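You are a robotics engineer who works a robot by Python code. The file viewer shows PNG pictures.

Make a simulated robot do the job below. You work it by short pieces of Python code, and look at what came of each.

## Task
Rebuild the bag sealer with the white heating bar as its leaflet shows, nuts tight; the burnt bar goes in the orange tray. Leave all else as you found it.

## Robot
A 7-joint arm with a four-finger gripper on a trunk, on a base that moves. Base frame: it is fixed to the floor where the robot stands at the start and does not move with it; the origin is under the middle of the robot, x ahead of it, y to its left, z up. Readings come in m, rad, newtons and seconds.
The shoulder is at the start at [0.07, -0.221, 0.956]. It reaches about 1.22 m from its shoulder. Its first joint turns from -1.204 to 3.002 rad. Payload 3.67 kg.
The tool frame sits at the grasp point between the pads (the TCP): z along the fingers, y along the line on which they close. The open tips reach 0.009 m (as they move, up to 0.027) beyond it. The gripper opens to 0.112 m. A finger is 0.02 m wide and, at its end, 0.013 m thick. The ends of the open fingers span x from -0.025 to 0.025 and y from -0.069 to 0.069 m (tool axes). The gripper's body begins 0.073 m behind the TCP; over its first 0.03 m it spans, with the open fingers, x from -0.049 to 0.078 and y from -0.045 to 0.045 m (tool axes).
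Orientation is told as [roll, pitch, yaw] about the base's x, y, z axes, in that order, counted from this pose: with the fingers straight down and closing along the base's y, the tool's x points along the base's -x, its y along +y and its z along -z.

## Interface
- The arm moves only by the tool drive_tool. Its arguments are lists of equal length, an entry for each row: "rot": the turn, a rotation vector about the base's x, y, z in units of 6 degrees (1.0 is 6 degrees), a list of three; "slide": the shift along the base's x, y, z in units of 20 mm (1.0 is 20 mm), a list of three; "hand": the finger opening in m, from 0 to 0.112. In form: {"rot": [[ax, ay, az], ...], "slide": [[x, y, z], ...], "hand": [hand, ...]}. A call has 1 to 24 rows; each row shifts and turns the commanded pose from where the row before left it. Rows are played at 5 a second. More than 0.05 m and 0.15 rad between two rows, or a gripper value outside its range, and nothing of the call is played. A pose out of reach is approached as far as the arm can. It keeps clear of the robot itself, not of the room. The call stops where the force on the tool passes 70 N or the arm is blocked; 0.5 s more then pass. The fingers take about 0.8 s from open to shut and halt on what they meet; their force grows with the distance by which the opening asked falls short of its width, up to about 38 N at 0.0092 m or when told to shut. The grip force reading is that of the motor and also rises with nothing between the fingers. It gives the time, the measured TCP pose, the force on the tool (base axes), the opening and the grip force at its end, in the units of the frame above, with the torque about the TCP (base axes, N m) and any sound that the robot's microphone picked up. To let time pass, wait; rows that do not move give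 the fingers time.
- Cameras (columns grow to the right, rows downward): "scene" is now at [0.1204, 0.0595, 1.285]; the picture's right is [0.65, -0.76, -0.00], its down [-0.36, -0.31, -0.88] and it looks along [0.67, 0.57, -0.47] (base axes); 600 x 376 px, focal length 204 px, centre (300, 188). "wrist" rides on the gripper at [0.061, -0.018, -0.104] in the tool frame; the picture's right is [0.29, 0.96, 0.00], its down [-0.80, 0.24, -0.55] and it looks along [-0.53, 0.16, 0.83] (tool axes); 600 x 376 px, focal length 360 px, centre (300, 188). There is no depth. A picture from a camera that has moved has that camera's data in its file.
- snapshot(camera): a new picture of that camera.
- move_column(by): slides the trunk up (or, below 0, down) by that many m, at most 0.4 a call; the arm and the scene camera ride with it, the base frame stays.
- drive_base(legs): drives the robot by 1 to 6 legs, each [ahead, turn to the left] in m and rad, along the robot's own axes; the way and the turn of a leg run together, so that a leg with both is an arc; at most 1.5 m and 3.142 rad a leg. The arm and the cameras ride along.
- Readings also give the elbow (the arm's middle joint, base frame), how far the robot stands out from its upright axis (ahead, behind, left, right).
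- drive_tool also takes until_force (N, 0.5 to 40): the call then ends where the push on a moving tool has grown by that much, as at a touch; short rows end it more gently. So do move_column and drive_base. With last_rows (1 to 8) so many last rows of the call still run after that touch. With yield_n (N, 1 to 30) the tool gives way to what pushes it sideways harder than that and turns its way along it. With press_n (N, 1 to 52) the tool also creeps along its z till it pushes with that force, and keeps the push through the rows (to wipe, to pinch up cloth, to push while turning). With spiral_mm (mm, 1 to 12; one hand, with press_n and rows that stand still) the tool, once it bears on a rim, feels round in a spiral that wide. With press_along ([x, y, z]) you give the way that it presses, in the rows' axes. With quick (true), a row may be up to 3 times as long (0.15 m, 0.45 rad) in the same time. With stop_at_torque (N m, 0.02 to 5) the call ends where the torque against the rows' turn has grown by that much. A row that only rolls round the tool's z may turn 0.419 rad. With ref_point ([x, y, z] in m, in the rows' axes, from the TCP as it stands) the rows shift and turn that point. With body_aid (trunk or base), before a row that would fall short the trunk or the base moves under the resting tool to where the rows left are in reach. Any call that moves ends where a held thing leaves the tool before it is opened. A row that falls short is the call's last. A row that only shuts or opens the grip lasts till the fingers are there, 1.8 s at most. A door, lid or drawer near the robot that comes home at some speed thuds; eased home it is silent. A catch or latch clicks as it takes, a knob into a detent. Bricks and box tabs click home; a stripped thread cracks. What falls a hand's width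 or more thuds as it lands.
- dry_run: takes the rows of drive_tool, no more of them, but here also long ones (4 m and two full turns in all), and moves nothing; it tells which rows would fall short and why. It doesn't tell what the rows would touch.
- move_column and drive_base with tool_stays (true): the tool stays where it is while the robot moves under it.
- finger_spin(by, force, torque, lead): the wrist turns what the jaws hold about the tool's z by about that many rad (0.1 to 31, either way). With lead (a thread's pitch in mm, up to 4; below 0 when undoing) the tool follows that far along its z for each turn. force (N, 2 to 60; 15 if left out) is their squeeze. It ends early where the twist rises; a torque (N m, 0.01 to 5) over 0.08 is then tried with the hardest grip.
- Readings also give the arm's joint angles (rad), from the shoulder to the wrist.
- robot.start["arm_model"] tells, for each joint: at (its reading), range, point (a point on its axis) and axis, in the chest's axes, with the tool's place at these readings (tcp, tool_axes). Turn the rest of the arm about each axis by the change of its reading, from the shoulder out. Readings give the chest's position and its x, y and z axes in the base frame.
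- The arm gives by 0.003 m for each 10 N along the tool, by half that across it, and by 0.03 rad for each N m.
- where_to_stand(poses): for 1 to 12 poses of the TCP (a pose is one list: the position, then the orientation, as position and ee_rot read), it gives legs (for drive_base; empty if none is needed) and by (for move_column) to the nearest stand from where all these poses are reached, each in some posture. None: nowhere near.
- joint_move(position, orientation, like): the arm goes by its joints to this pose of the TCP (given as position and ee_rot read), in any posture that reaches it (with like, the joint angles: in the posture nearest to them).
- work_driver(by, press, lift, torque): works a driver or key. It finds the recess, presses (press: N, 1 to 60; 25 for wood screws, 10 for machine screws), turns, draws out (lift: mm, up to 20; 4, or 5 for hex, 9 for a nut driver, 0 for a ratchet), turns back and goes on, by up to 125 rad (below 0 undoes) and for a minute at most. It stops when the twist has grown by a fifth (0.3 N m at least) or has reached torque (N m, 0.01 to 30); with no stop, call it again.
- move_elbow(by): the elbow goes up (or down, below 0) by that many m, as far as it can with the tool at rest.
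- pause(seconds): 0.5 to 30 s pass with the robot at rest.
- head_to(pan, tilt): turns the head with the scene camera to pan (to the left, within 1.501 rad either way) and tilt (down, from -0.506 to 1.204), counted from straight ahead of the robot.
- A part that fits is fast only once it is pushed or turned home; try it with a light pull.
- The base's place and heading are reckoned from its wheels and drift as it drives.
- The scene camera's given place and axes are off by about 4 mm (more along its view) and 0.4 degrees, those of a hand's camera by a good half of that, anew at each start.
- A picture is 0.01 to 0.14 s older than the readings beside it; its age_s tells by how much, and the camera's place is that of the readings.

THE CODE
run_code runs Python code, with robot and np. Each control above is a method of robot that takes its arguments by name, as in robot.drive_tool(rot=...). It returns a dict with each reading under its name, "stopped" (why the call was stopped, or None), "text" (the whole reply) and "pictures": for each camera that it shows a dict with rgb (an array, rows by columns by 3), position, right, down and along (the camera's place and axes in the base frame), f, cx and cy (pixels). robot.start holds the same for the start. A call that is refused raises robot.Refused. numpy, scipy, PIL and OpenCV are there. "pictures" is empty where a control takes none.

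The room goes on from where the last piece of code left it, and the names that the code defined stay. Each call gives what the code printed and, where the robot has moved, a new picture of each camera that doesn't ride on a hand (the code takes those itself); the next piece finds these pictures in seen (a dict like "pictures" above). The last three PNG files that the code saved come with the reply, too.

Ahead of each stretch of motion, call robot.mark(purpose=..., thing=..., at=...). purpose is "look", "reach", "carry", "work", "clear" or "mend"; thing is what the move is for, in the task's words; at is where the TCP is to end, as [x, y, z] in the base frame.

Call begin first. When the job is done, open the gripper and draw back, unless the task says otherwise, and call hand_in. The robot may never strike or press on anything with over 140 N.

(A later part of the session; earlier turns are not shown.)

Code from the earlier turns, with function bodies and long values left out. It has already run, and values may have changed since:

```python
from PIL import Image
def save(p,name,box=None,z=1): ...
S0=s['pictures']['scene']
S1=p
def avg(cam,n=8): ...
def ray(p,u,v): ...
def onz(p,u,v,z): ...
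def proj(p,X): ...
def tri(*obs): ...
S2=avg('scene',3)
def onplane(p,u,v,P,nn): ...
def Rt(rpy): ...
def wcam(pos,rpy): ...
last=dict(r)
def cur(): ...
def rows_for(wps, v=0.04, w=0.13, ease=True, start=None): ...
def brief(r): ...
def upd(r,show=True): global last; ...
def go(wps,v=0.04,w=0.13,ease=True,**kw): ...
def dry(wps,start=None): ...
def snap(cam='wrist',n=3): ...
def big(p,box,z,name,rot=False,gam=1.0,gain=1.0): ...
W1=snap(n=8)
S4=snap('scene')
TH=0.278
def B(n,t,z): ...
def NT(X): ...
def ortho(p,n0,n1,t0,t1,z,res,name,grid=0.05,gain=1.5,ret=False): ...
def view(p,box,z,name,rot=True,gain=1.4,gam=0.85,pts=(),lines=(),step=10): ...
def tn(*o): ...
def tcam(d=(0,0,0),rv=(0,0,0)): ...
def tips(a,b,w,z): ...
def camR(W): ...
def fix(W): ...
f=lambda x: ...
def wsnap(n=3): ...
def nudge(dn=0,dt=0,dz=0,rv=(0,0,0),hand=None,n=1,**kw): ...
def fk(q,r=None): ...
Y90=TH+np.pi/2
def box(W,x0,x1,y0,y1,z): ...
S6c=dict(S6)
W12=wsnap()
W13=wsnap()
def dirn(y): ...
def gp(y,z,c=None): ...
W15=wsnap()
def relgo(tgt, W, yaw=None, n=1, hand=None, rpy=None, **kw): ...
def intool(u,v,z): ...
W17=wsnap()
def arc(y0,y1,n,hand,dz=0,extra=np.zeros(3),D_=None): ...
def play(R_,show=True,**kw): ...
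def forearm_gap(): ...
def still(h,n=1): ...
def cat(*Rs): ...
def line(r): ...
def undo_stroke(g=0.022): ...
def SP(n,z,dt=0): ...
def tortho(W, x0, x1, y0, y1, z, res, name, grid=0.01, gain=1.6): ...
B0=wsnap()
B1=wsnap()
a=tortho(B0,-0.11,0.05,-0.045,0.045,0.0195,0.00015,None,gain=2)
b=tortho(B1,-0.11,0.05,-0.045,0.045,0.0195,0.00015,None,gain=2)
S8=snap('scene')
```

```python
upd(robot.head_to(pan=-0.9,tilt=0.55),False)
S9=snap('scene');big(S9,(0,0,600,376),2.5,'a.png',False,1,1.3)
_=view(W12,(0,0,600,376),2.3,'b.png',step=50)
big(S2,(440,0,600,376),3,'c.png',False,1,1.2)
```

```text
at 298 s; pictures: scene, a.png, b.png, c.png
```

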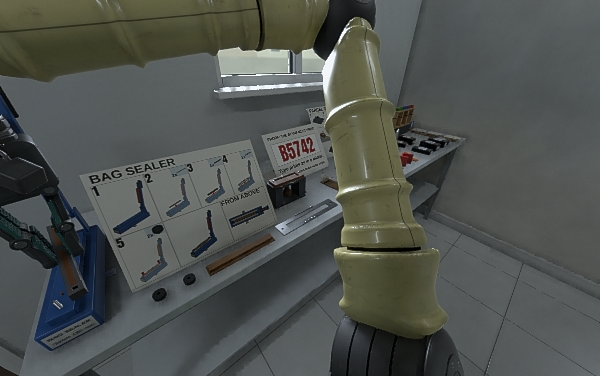

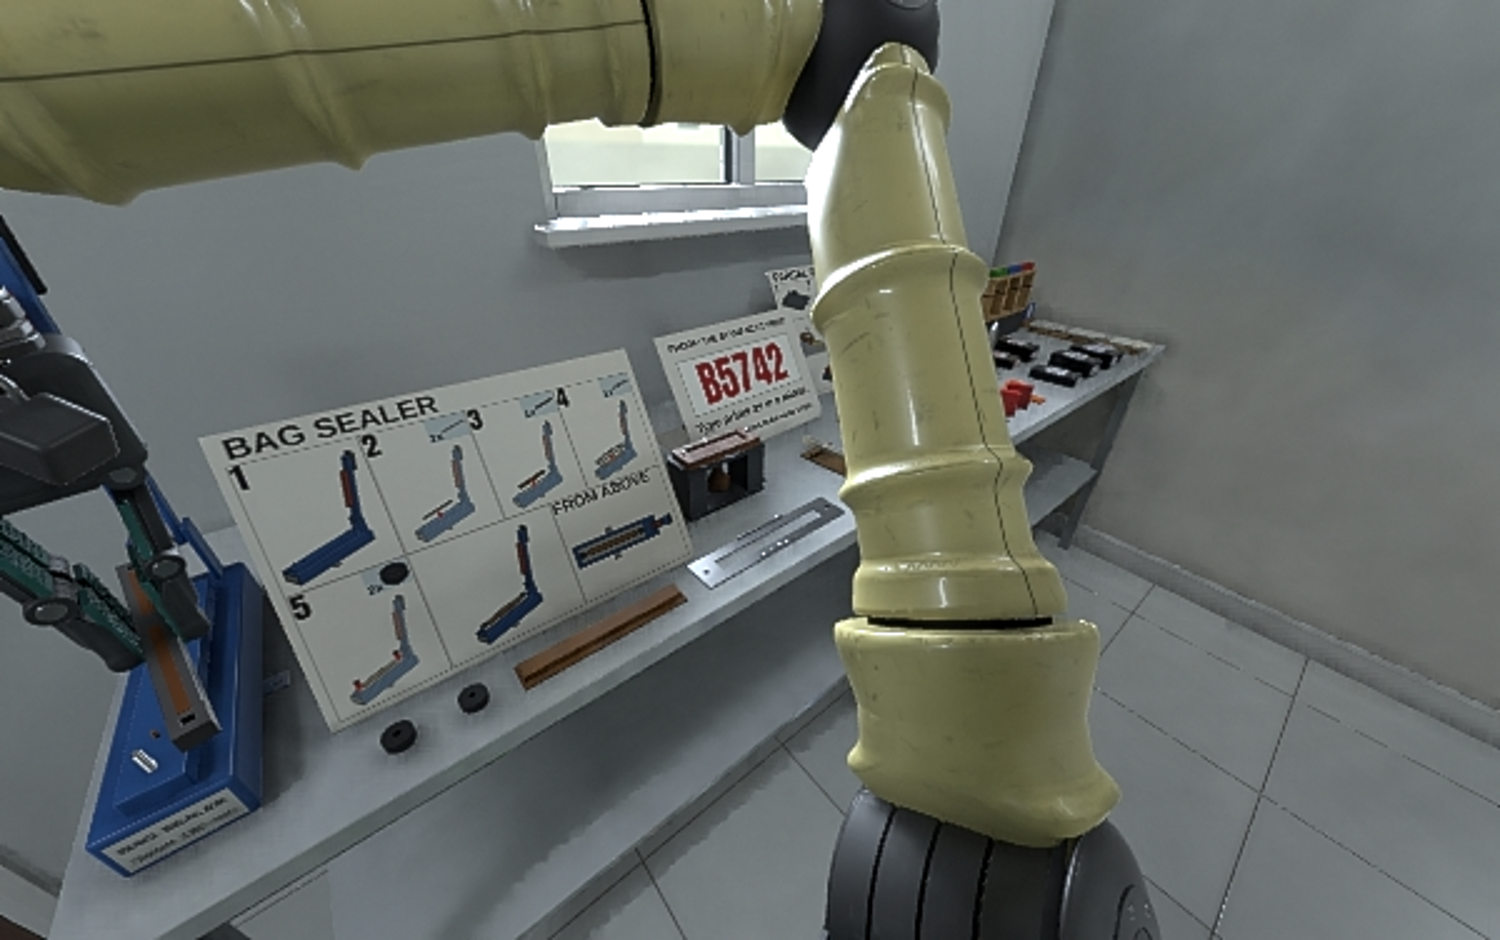

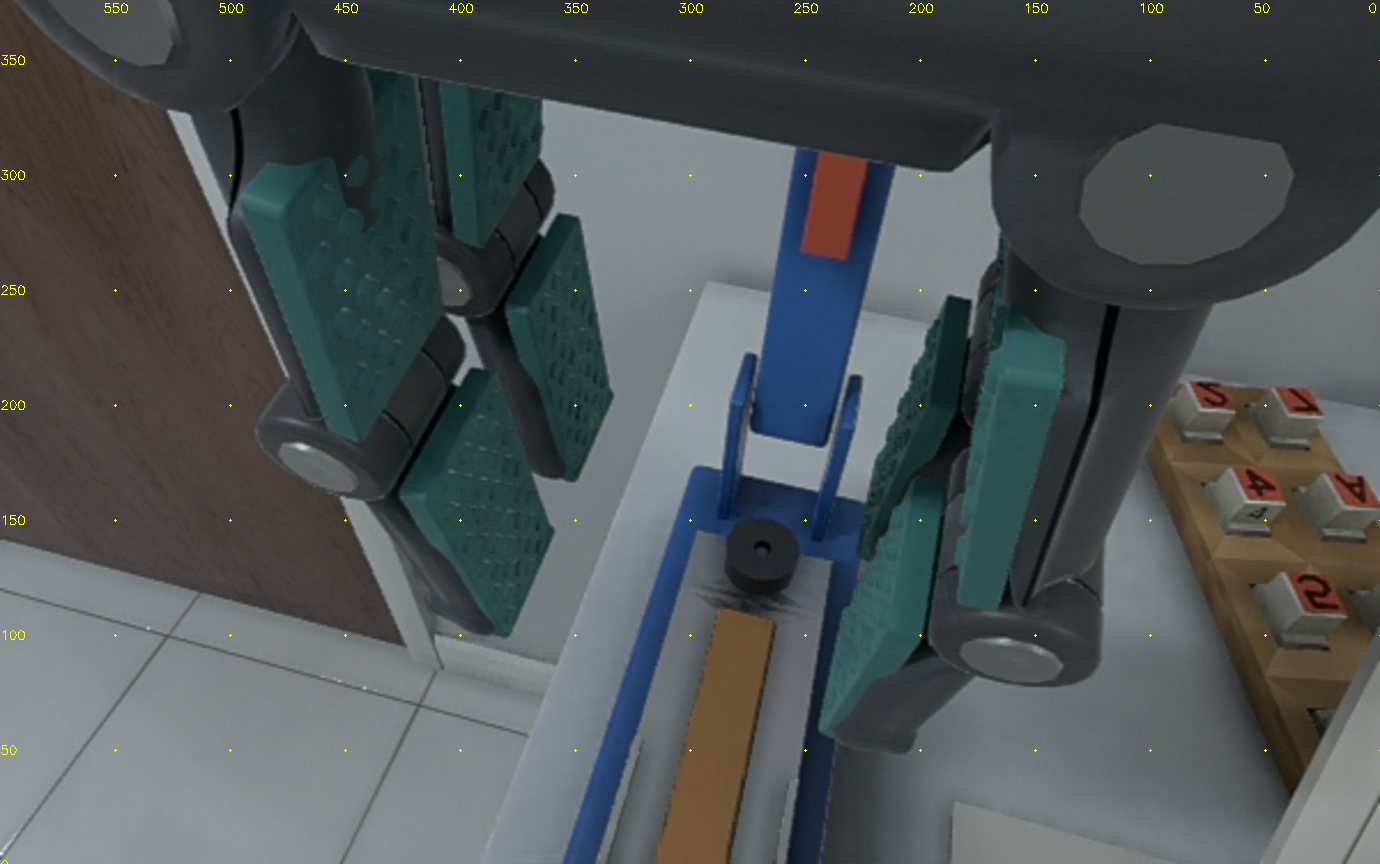

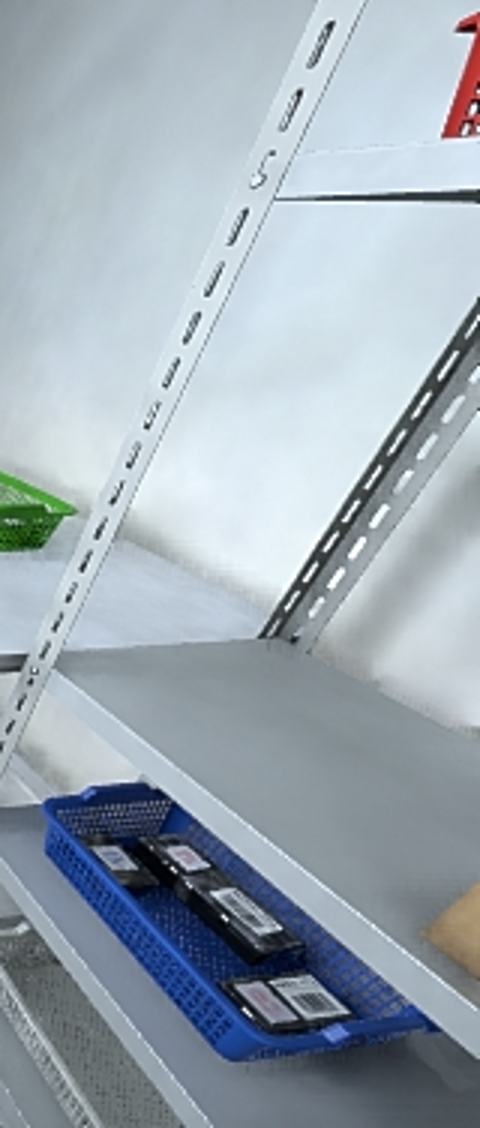

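```python
robot.mark(purpose="look",thing="orange tray",at=B(1.03,-0.13,1.19).tolist())
wp=[(B(0.82,0.02,1.18),None,None),(B(1.03,-0.13,1.19),(0,0,TH),None)]
dry(wp);go(wp)
W30=wsnap()
_=view(W30,(0,0,600,376),2.3,'a.png',step=50)
```

```text
every row is in reach
{'stopped': None, 'time': 301.1, 'position': [1.0245, 0.1571, 1.1895], 'ee_rot': [-0.005, 0.001, 0.274], 'force': [-0.3, 0.5, -0.4], 'ft_torque': [-0.04, -0.05, -0.03], 'grip_width': 0.0138, 'gripper_force': 23.7, 'joint angles': [2.522, 0.688, 1.016, 1.45, -0.902, -1.78, 0.84]}
  > joints allow a turn about the tool's z of: [3.142, -3.84]
tc [ 1.0288 -0.1291  1.19  ] [-0.0029  0.0002  0.2779]
at 301 s; pictures: scene, a.png
```

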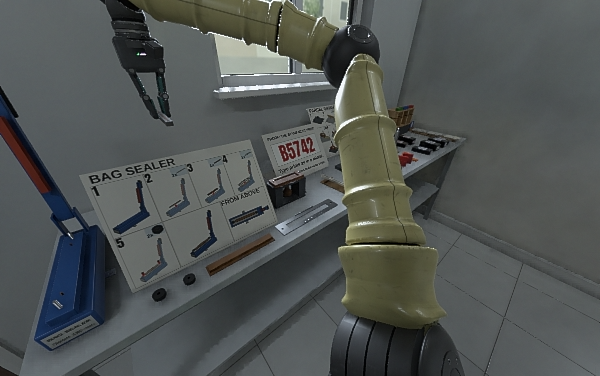

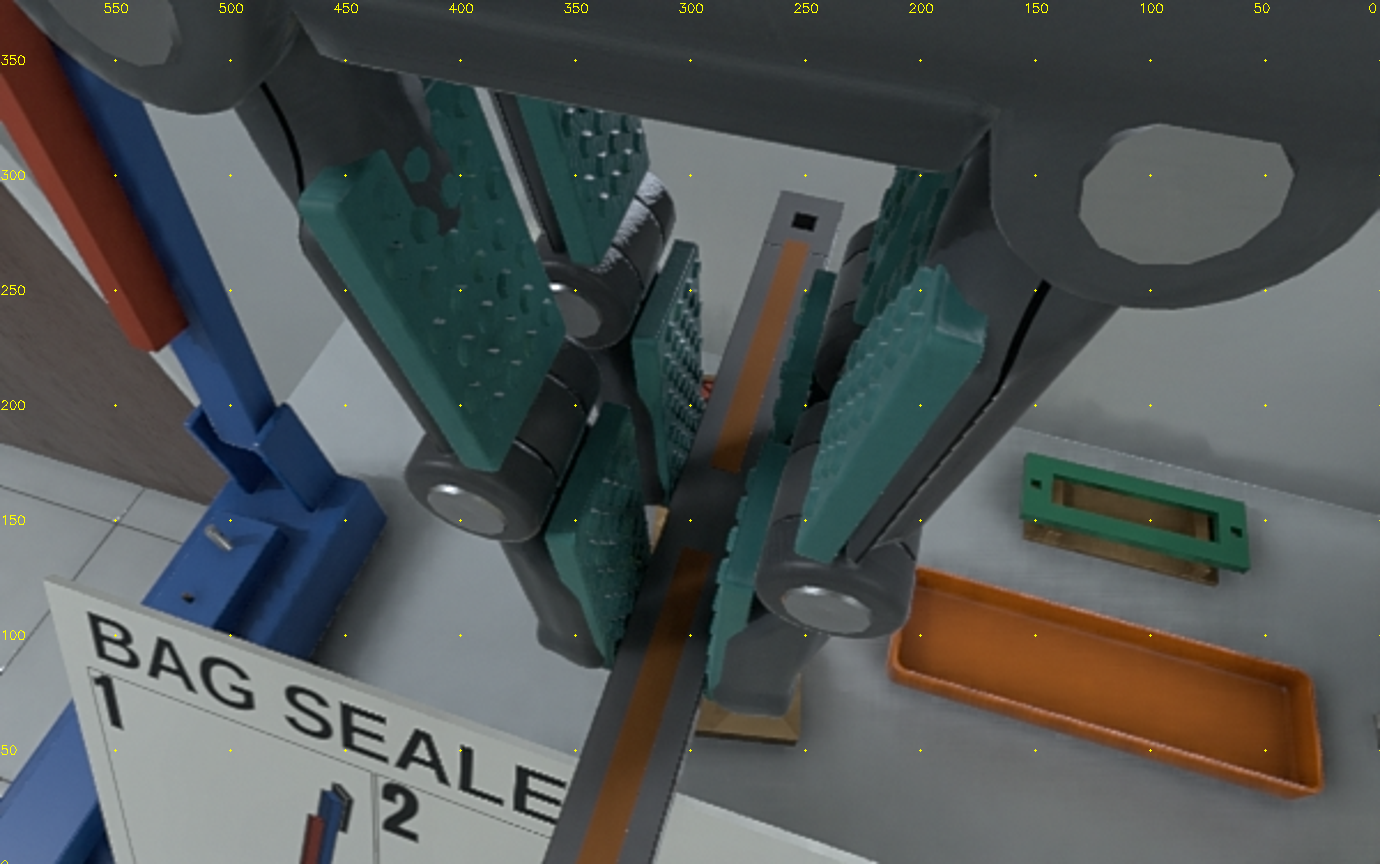

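```python
_=ortho(W30,0.98,1.36,-0.55,-0.1,0.815,0.0004,'a.png',0.02,1.3)
print('leaflet TL');tn((W30,579.5,126),(S6c,348.5,121.8),(S9,79.5,175))
print('leaflet TR');tn((S6c,522.5,142),(S9,250.5,139.7),(W1,540-1431/3.5,320-316/3.5))
print([NT(onz(W30,u,v,1.065)) for u,v in[(579.5,126),(220,1)]])
print([NT(onz(*o,1.065)) for o in[(S6c,348.5,121.8),(S6c,522.5,142),(S9,250.5,139.7)]])
print('proof',NT(onz(S9,328.5,166.5,0.8)),[NT(onz(S9,261,135.5,z)) for z in(0.98,1.0)],[NT(onz(S9,315,123.5,z)) for z in(0.98,1.0)])
print('pin',NT(onz(W30,518,116,0.872)),'stud',NT(onz(W30,501,138.5,0.8695)))
```

```text
leaflet TL
[1.0095 0.0667 1.0648] [[1.1, 0.7], [0.2, -0.8], [1.0, 1.2]]
leaflet TR
[ 0.984  -0.3444  1.068 ] [[1.5, -0.7], [0.2, 0.4], [1.9, -0.4]]
[array([1.0093, 0.0654, 1.065 ]), array([ 1.0044, -0.1815,  1.065 ])]
[array([1.0017, 0.0663, 1.065 ]), array([ 0.9866, -0.3441,  1.065 ]), array([ 0.9964, -0.35  ,  1.065 ])]
proof [ 1.0634 -0.8199  0.8   ] [array([ 1.2622, -0.5355,  0.98  ]), array([ 1.2039, -0.5037,  1.    ])] [array([ 1.2636, -0.8975,  0.98  ]), array([ 1.2052, -0.8417,  1.    ])]
pin [1.0553 0.1617 0.872 ] stud [1.0886 0.1613 0.8695]
at 301 s; pictures: a.png
```

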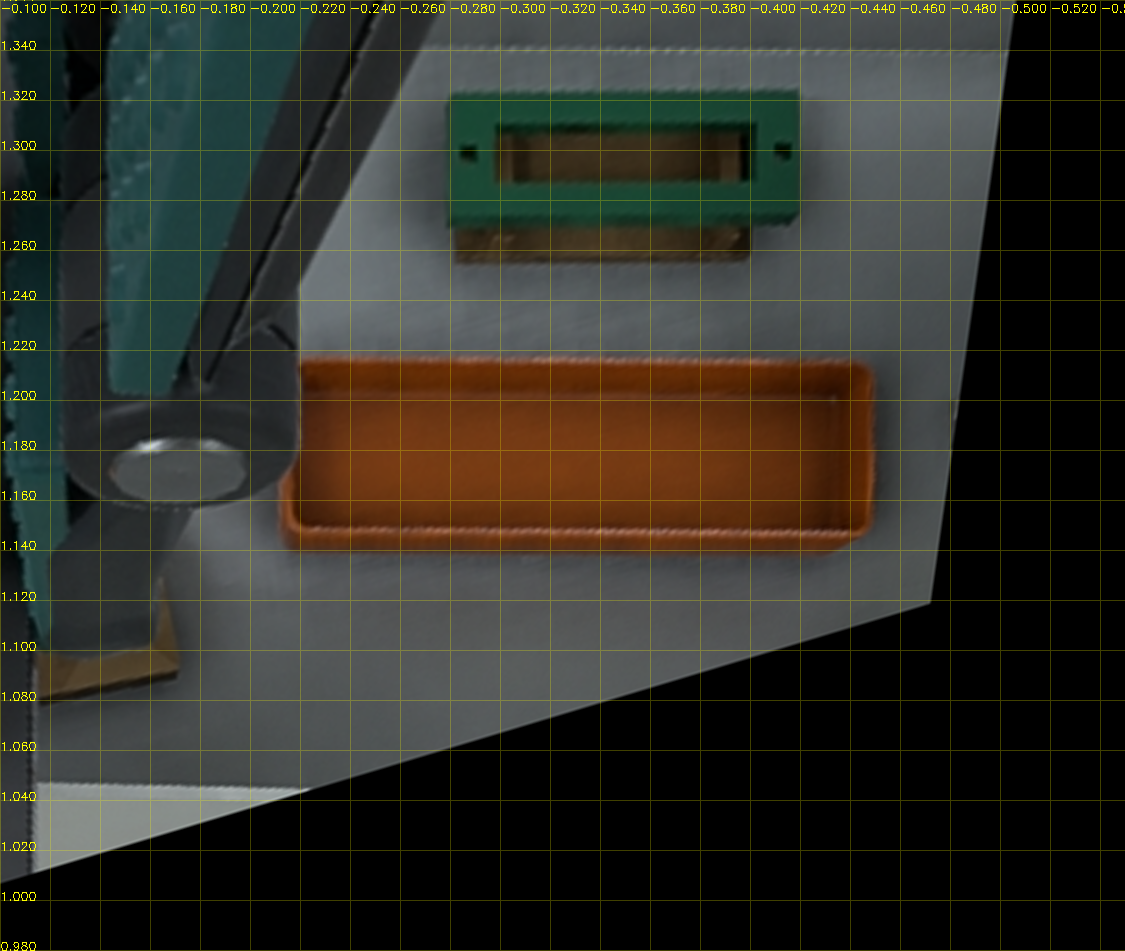

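```python
print('sill');tn((S9,213.5,90.5),(S6c,499,69),(S1,262.5,96.5),(S0,500,108.5))
def forearm_gap():
    e=np.array(last['elbow']);wr=np.array(last['position'])-Rt(last['ee_rot'])[:,2]*0.2215
    P=wr+(e-wr)*np.linspace(0,1,60)[:,None];Q=np.array([B(1.009+(t-0.066)*0.02,t,1.066) for t in np.linspace(0.067,-0.35,60)])
    return np.linalg.norm(P[:,None]-Q[None],axis=2).min()
TRY=B(1.179,-0.317,0.833)
robot.mark(purpose="carry",thing="burnt bar",at=TRY.tolist())
wp=[(B(1.15,-0.25,1.15),(0,0,Y90-0.3),None),(B(1.17,-0.30,0.98),(0,0,Y90-0.01),None)]
dry(wp+[(TRY,None,None)])
```

```text
sill
[ 1.3367 -0.3717  1.1799] [[-0.7, 1.1], [0.9, -1.3], [-0.0, 1.4], [2.0, -1.8]]
every row is in reach
at 301 s; pictures: scene
```

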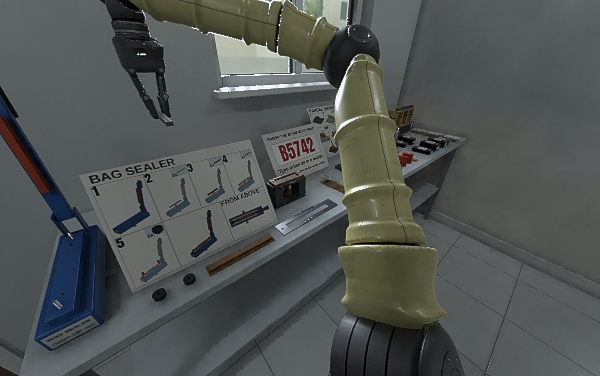

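```python
go(wp,v=0.03,w=0.14)
print(NT(last['elbow']),forearm_gap())
W31=wsnap()
_=view(W31,(0,0,600,376),2.3,'a.png',step=50)
_=ortho(W31,1.05,1.33,-0.4,-0.1,0.82,0.0004,'b.png',0.02,1.3)
```

```text
{'stopped': None, 'time': 304.9, 'position': [1.2083, 0.0355, 0.9777], 'ee_rot': [0.006, 0.001, 1.839], 'force': [-0.3, -0.5, -0.7], 'ft_torque': [0.03, 0.01, 0.01], 'grip_width': 0.0138, 'gripper_force': 23.6, 'joint angles': [2.225, 0.871, 0.99, 1.321, -1.168, -1.627, -1.012]}
  > joints allow a turn about the tool's z of: [5.236, -1.92]
[ 0.7452 -0.5192  1.1584] 0.12218909863135195
tc [ 1.1712 -0.2983  0.9777] [0.0044 0.0041 1.8392]
at 305 s; pictures: scene, a.png, b.png
```

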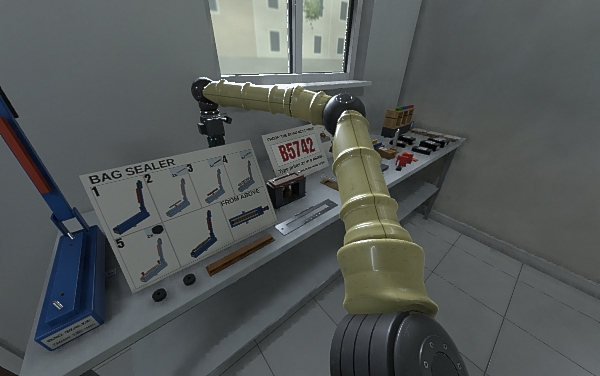

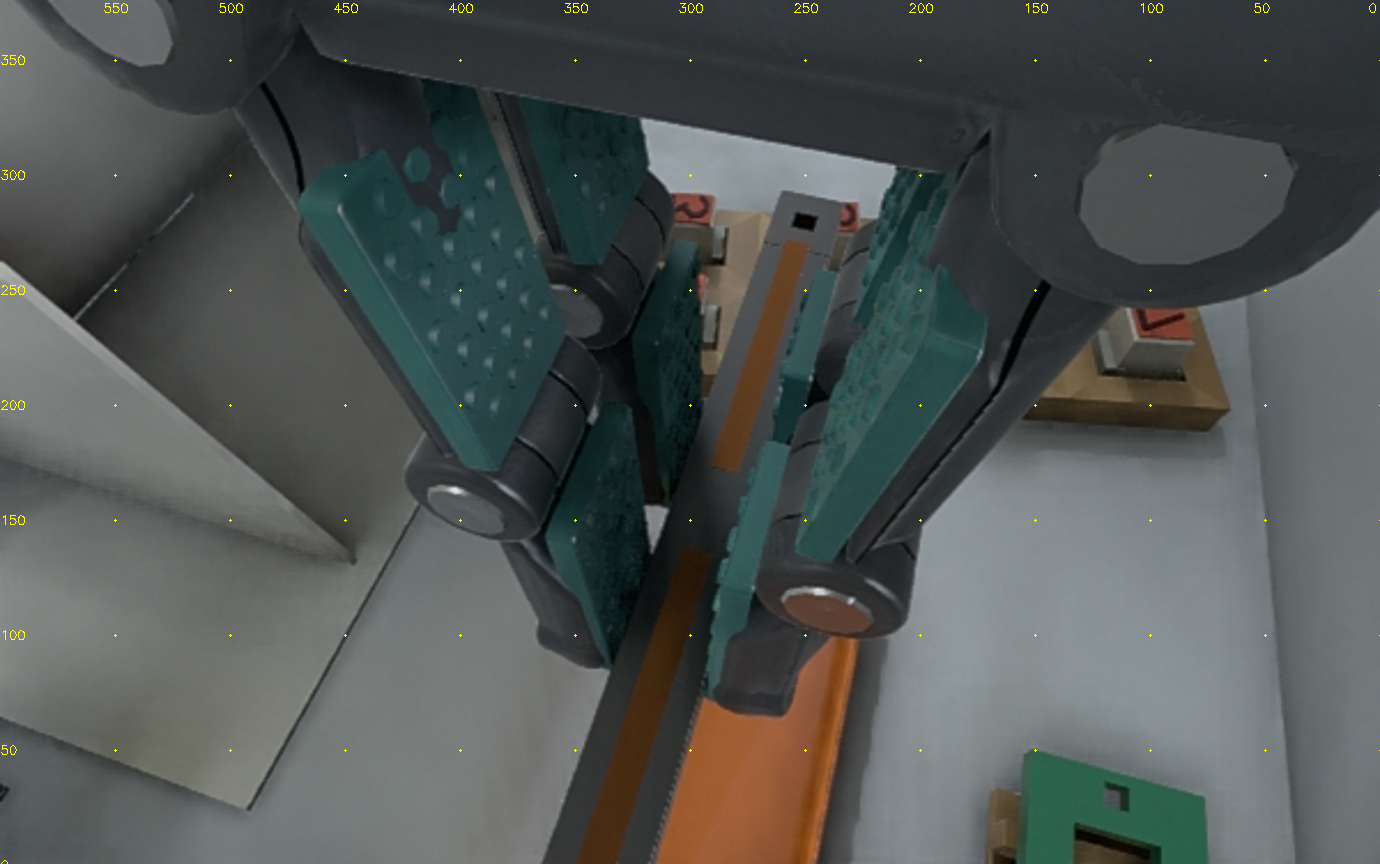

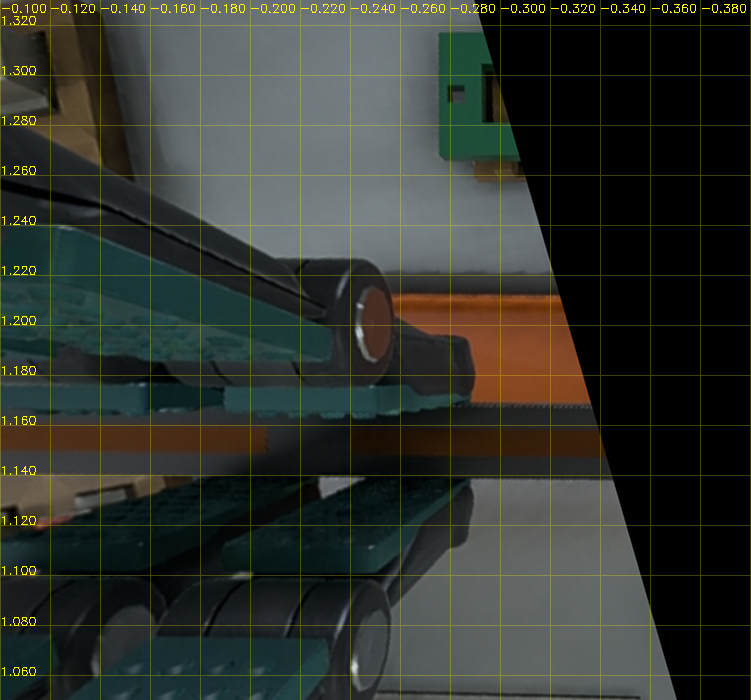

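```python
upd(robot.move_elbow(by=0.17));print(NT(last['elbow']),forearm_gap())
TRY=B(1.177,-0.316,0.833)
go([(B(1.177,-0.316,0.885),(0,0,Y90-0.007),None)],v=0.025)
print(NT(last['elbow']),forearm_gap())
W32=wsnap()
_=ortho(W32,1.10,1.28,-0.38,-0.16,0.82,0.0003,'b.png',0.02,1.3)
S10=snap('scene');_=view(S10,(160,40,400,240),5,'a.png',False,step=20)
```

```text
{'stopped': None, 'time': 307.0, 'position': [1.2073, 0.0344, 0.9782], 'ee_rot': [0.003, 0.001, 1.843], 'force': [-0.5, 0.4, -0.6], 'ft_torque': [-0.03, 0.03, -0.01], 'grip_width': 0.0138, 'gripper_force': 23.7, 'joint angles': [2.546, 0.433, 0.072, 1.323, -0.424, -1.232, -1.398]}
[ 0.7116 -0.3575  1.3269] 0.17412902851079168
{'stopped': None, 'time': 308.5, 'position': [1.219, 0.0187, 0.8861], 'ee_rot': [-0.006, -0.001, 1.846], 'force': [-1.1, -0.2, -0.9], 'ft_torque': [-0.02, 0.0, 0.0], 'grip_width': 0.0138, 'gripper_force': 24.2, 'joint angles': [2.468, 0.471, 0.056, 1.377, -0.452, -1.089, -1.401]}
  > joints allow a turn about the tool's z of: [5.236, -1.92]
[ 0.7391 -0.3719  1.2986] 0.10826751093154141
tc [ 1.1776 -0.316   0.8862] [-0.0075 -0.001   1.8453]
at 309 s; pictures: scene, b.png, a.png
```

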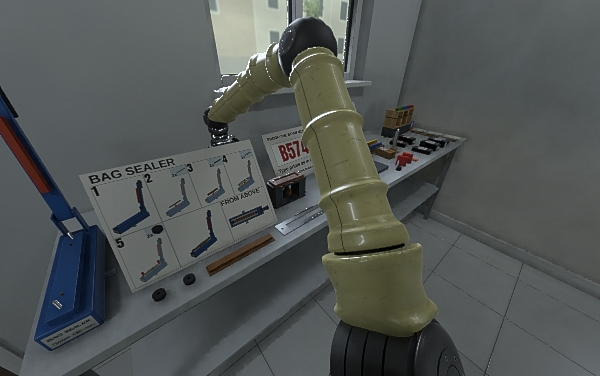

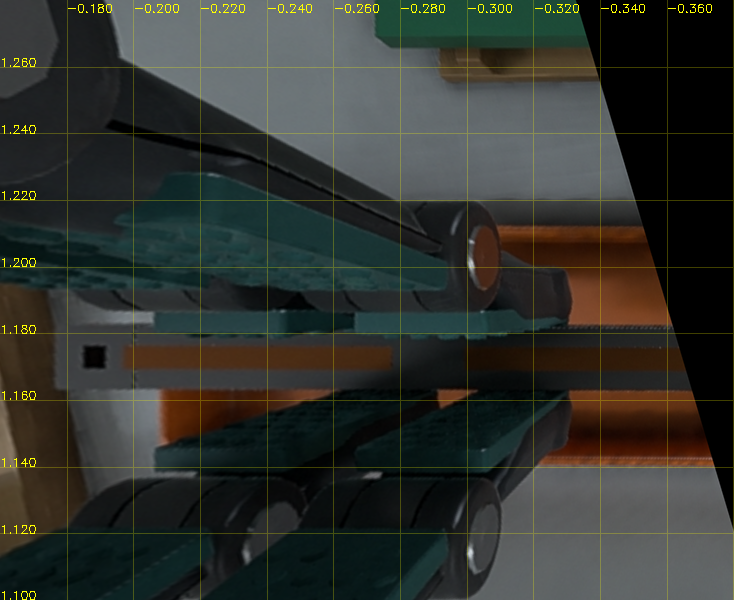

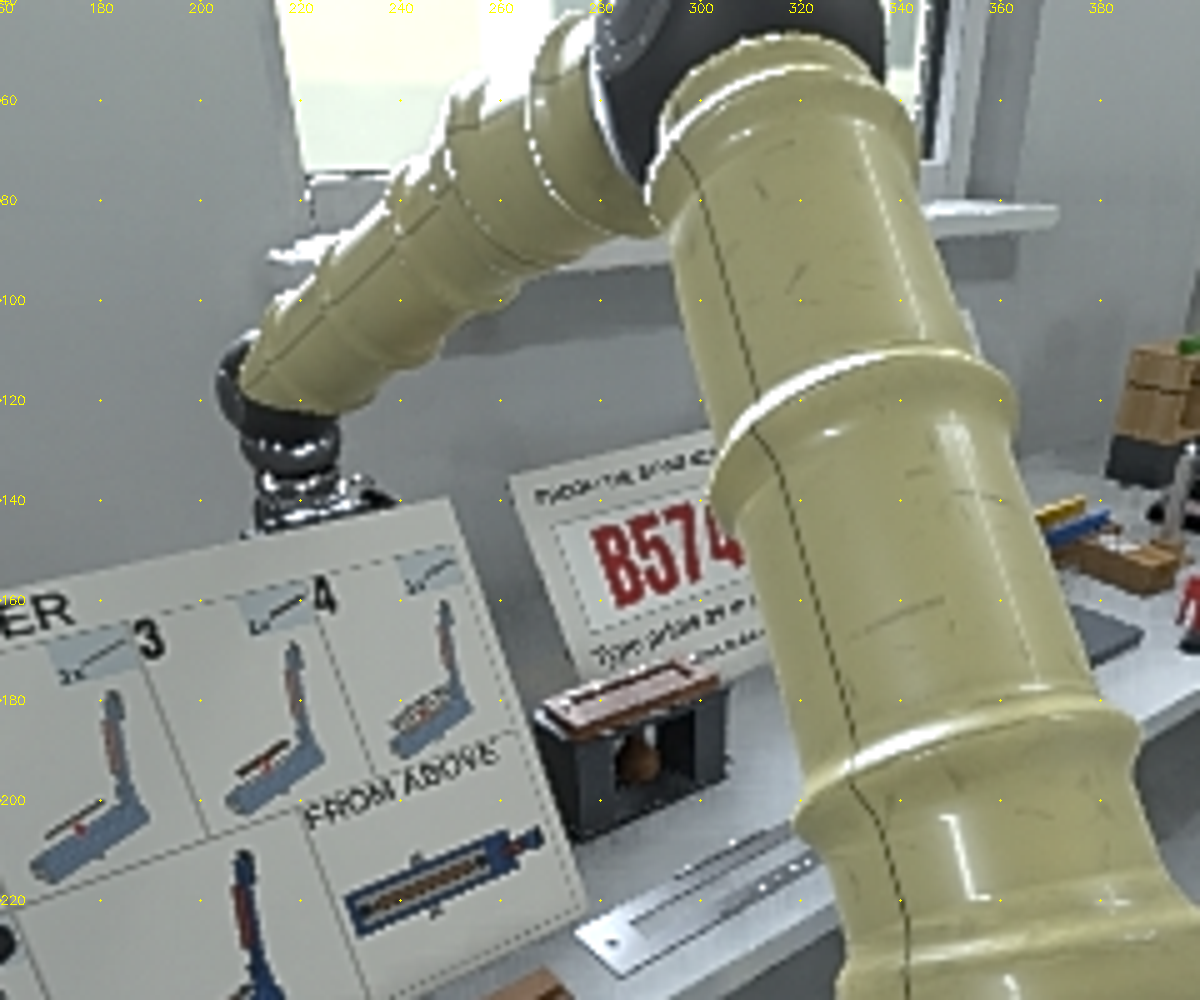

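```python
nudge(0,0.002,-0.04,rv=(0.005,0,0),n=3)
print(forearm_gap())
r=nudge(0,0,-0.018,n=9,until_force=3)
print(NT(r['position']),forearm_gap())
W33=wsnap()
_=view(W33,(0,0,600,376),2.3,'a.png',step=50)
```

```text
{'stopped': None, 'time': 309.6, 'position': [1.2172, 0.0211, 0.8466], 'ee_rot': [-0.006, -0.001, 1.846], 'force': [-0.8, -1.0, -0.9], 'ft_torque': [-0.02, 0.0, 0.03], 'grip_width': 0.0138, 'gripper_force': 24.0, 'joint angles': [2.431, 0.473, 0.054, 1.401, -0.459, -1.028, -1.391]}
  > joints allow a turn about the tool's z of: [5.236, -1.92]
0.08229868105645195
{'stopped': "stopped in row 8: the force on the tool changed by as much as was asked; the commanded pose now lies on the row's line, as far along as the tool got", 'time': 311.7, 'position': [1.2176, 0.0218, 0.832], 'ee_rot': [-0.005, -0.002, 1.844], 'force': [-0.2, -0.1, -0.7], 'ft_torque': [0.04, 0.0, -0.02], 'grip_width': 0.0138, 'gripper_force': 23.8, 'joint angles': [2.417, 0.476, 0.052, 1.407, -0.461, -1.011, -1.391]}
  > joints allow a turn about the tool's z of: [5.236, -1.92]
  > stopped in row 8: the force on the tool changed by as much as was asked; the commanded pose now lies on the row's line, as far along as the tool got
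[ 1.1768 -0.3132  0.832 ] 0.07215355911896439
tc [ 1.1771 -0.3133  0.8334] [-0.0049 -0.0009  1.8446]
at 312 s; pictures: scene, a.png
```

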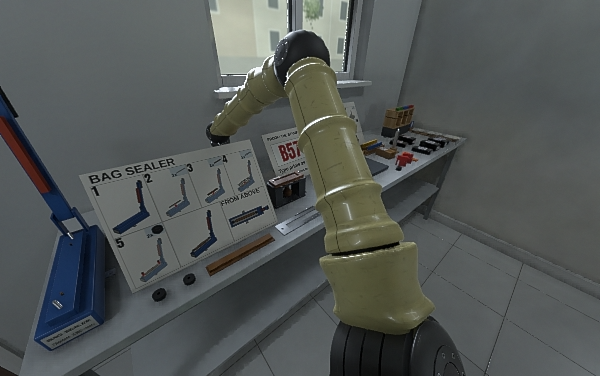

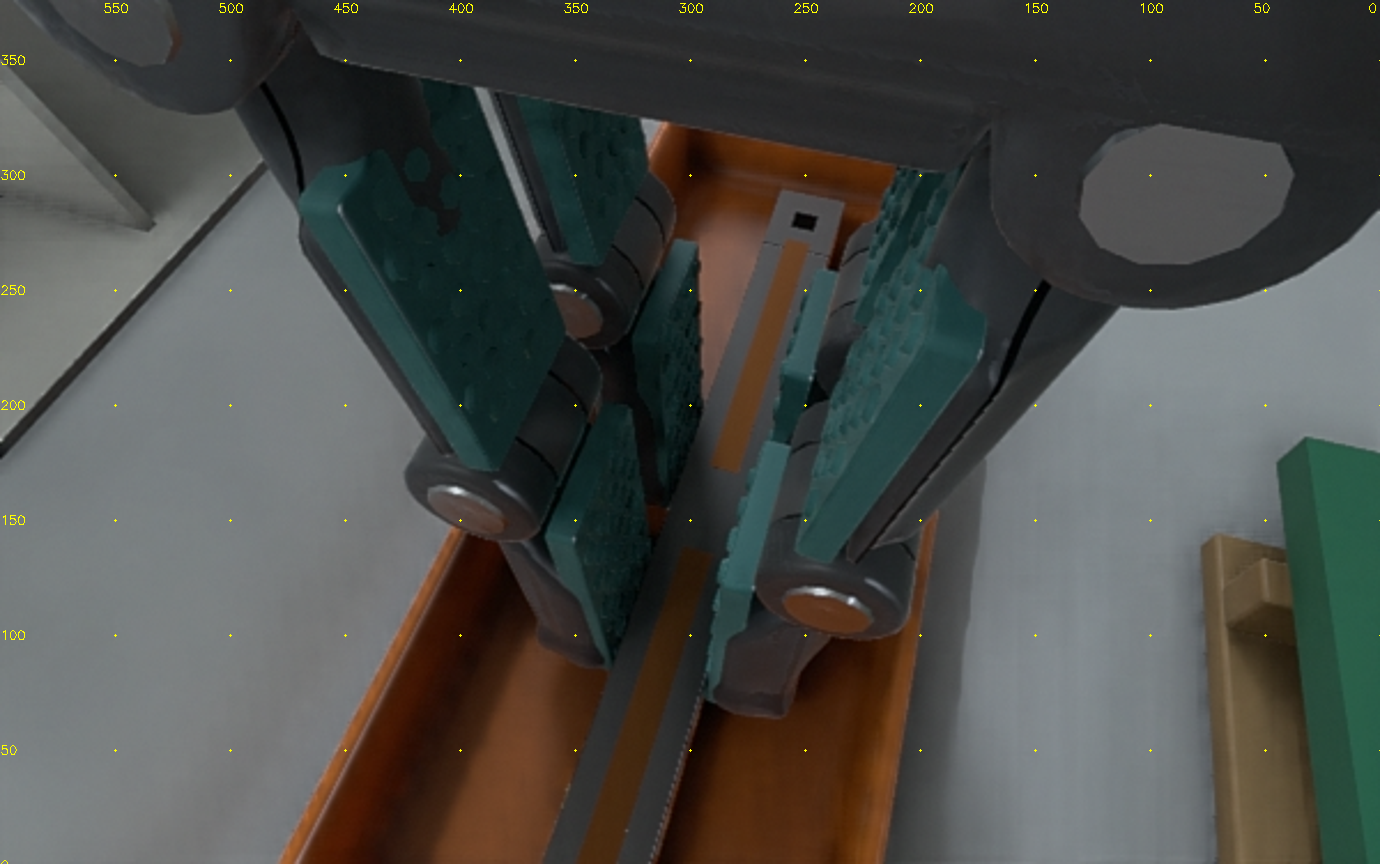

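```python
robot.mark(purpose="clear",thing="burnt bar",at=B(1.16,-0.32,1.13).tolist())
play(cat(still(0.024),dict(rot=[[0,0,0]]*5,slide=[[0,0,0],[0,0,0.8],[0,0,1.5],[0,0,2],[0,0,2]],hand=[0.024]*4+[0.035])),False)
go([(B(1.165,-0.32,1.08),(0,0,Y90-0.45),0.06),(B(1.10,-0.35,1.15),(0,0,Y90-1.1),0.075)],w=0.145,ease=False)
W34=wsnap()
_=view(W34,(0,0,600,376),2.3,'a.png',step=50)
robot.mark(purpose="reach",thing="white heating bar",at=B(0.91,-0.685,0.85).tolist())
wp=[(B(0.95,-0.56,1.14),(0,0,TH),None),(B(0.84,-0.68,0.99),None,0.05)]
dry(wp);go(wp)
print(NT(last['elbow']))
W35=wsnap()
_=view(W35,(0,0,600,376),2.3,'b.png',step=50,gain=1,gam=1)
```

```text
{'stopped': None, 'time': 316.1, 'position': [1.1504, -0.035, 1.1507], 'ee_rot': [-0.001, 0.006, 0.748], 'force': [-0.1, -0.1, -0.1], 'ft_torque': [0.03, 0.01, -0.01], 'grip_width': 0.0746, 'gripper_force': 0.1, 'joint angles': [2.766, 0.264, -0.223, 1.295, -0.164, -1.422, -0.545]}
  > joints allow a turn about the tool's z of: [4.189, -2.967]
tc [ 1.0976 -0.3496  1.1504] [-0.0007  0.0058  0.7475]
every row is in reach
{'stopped': None, 'time': 319.4, 'position': [0.9945, -0.424, 0.9895], 'ee_rot': [0.0, -0.003, 0.282], 'force': [0.1, -0.3, -0.8], 'ft_torque': [0.02, -0.02, 0.01], 'grip_width': 0.0497, 'gripper_force': 0.0, 'joint angles': [2.74, 0.215, -1.115, 1.726, 0.309, -1.065, -1.054]}
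  > joints allow a turn about the tool's z of: [4.712, -2.269]
[ 0.6149 -0.3094  1.4134]
tc [ 0.8404 -0.6814  0.9895] [ 0.0003 -0.003   0.2795]
at 319 s; pictures: scene, a.png, b.png
```

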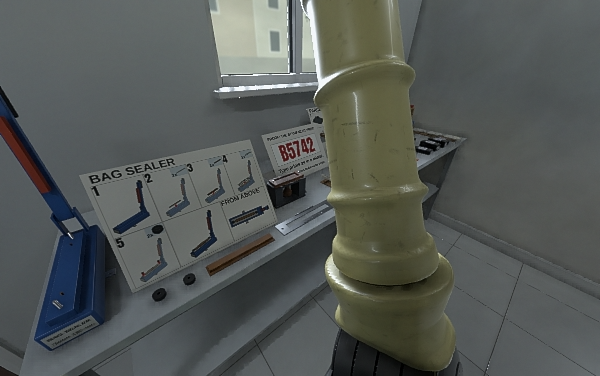

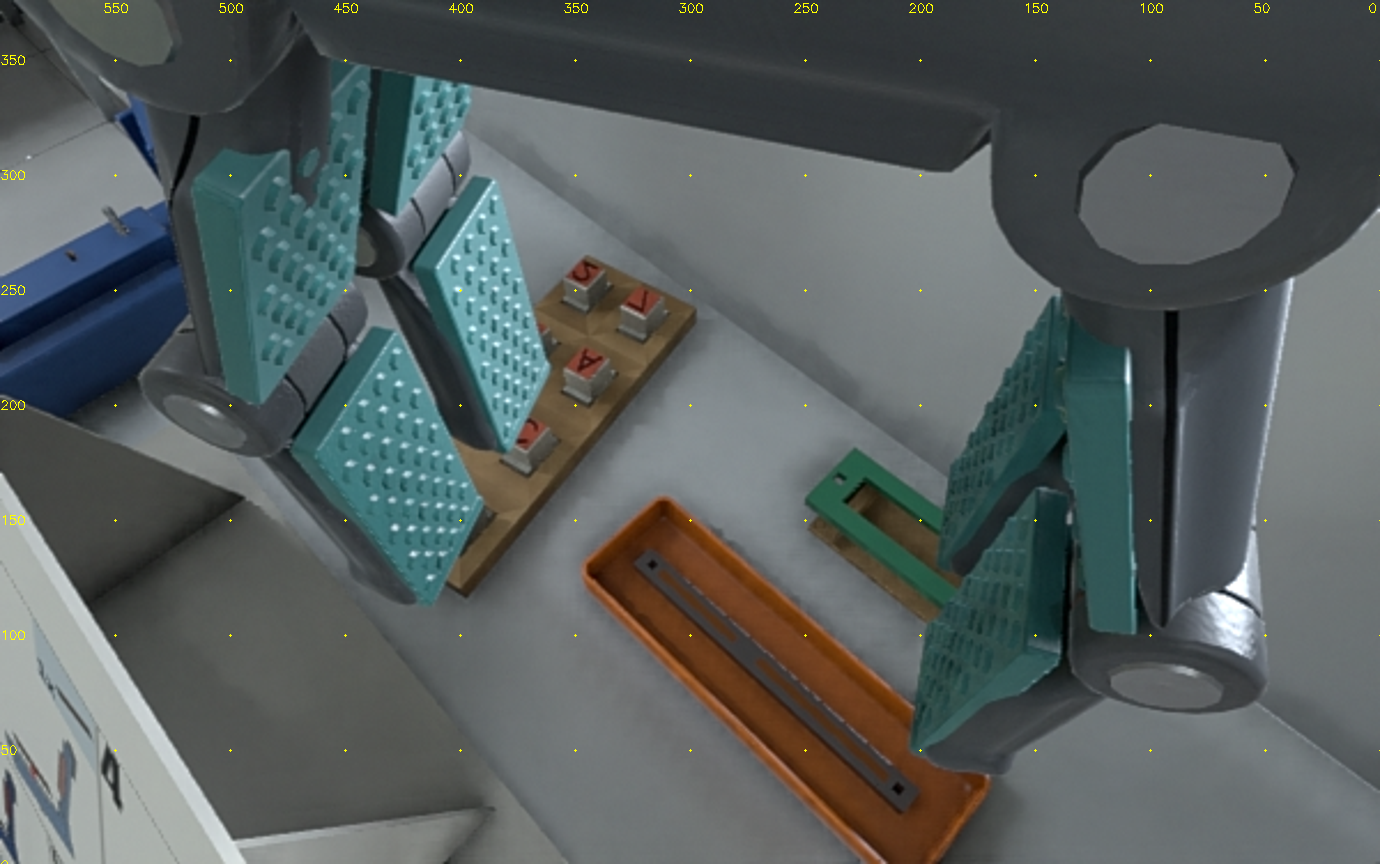

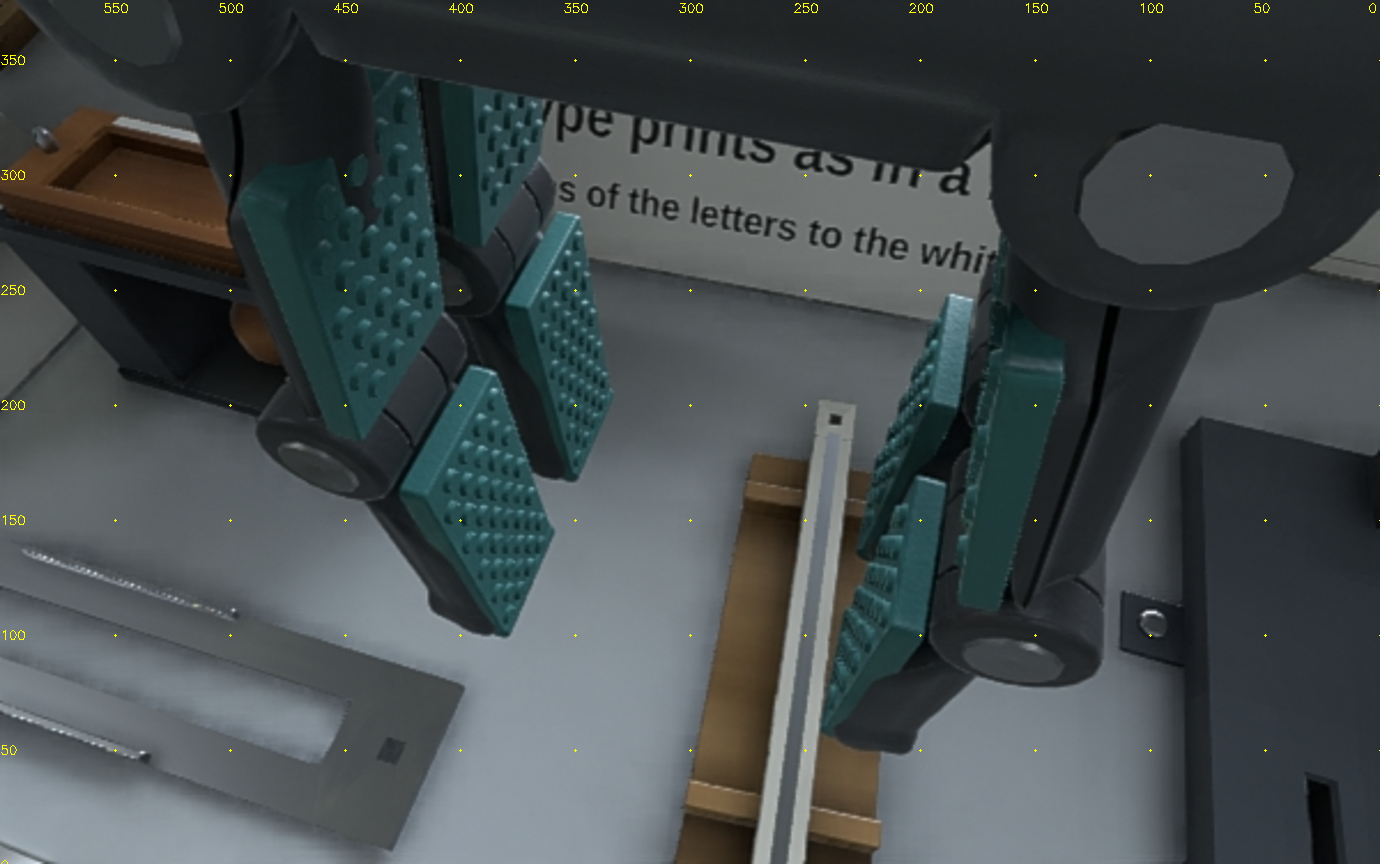

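```python
_=view(W35,(205,130,295,220),10,'a.png',gain=1.1,gam=1)
_=ortho(W35,0.8,1.02,-0.74,-0.63,0.835,0.0002,'b.png',0.01,1.1)
for z in (0.825,0.835,0.845): print(NT(onz(W35,244.3,202.5,z)),NT(onz(W35,228,200,z)),NT(onz(W35,272.5,1,z)),NT(onz(W35,251,1,z)))
tn((W35,236,201),(S4,397.5,144.5))
```

```text
[ 0.9803 -0.6901  0.825 ] [ 0.9819 -0.7049  0.825 ] [ 0.8129 -0.7064  0.825 ] [ 0.817 -0.72   0.825]
[ 0.9728 -0.6904  0.835 ] [ 0.9743 -0.7046  0.835 ] [ 0.8116 -0.706   0.835 ] [ 0.8156 -0.7191  0.835 ]
[ 0.9652 -0.6906  0.845 ] [ 0.9667 -0.7044  0.845 ] [ 0.8103 -0.7057  0.845 ] [ 0.8141 -0.7183  0.845 ]
[ 0.9941 -0.6954  0.8136] [[1.4, 4.3], [0.6, 0.6]]
at 319 s; pictures: a.png, b.png
```

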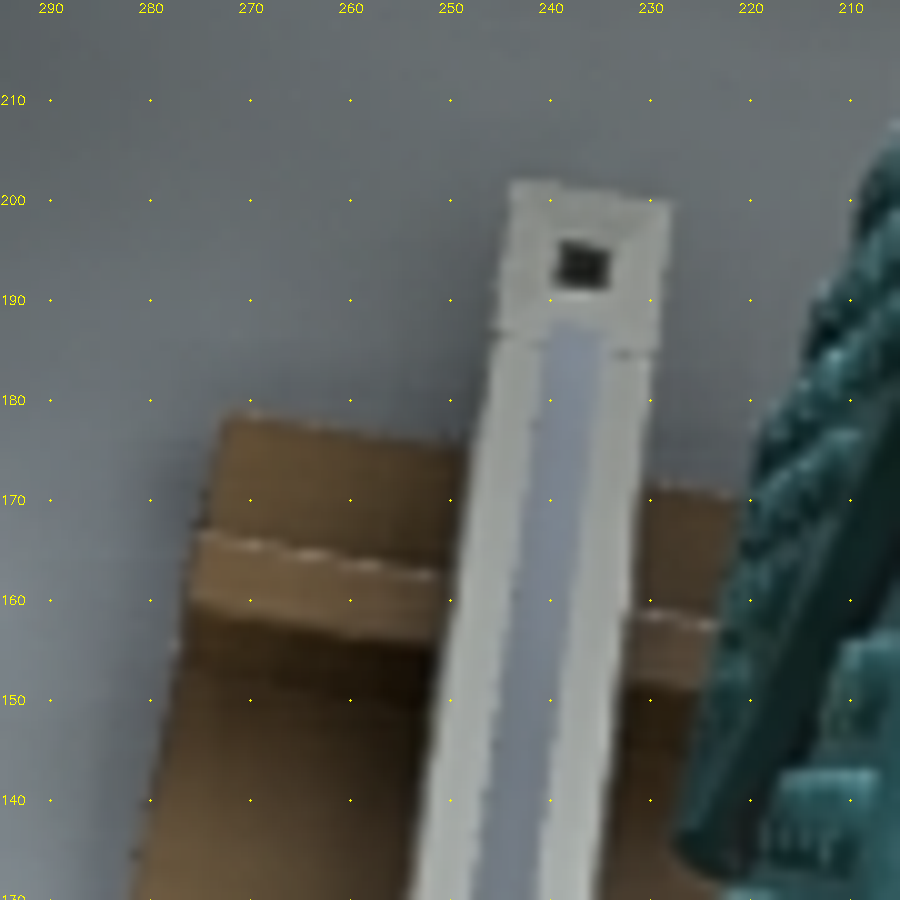

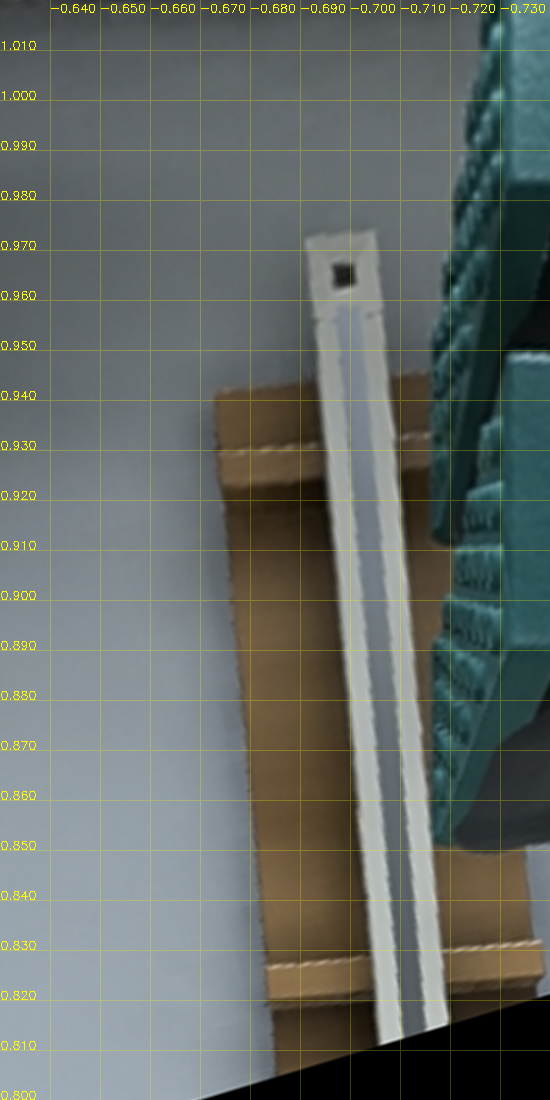

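```python
YW=TH+0.094
go([(B(0.892,-0.705,0.895),(0,0,YW),0.032)],v=0.03)
W36=wsnap()
_=view(W36,(210,170,310,280),9,'a.png',gain=1.1,gam=1)
_=tortho(W36,-0.11,0.05,-0.045,0.045,0.06,0.00015,'b.png',gain=1.1)
```

```text
{'stopped': None, 'time': 321.0, 'position': [1.0532, -0.4321, 0.8946], 'ee_rot': [0.004, 0.006, 0.366], 'force': [0.1, 0.7, 0.9], 'ft_torque': [0.04, -0.01, 0.0], 'grip_width': 0.0318, 'gripper_force': 0.0, 'joint angles': [2.628, 0.351, -1.014, 1.648, 0.318, -0.963, -1.101]}
  > joints allow a turn about the tool's z of: [4.712, -2.269]
tc [ 0.8936 -0.706   0.8945] [0.0029 0.0056 0.369 ]
at 321 s; pictures: scene, a.png, b.png
```

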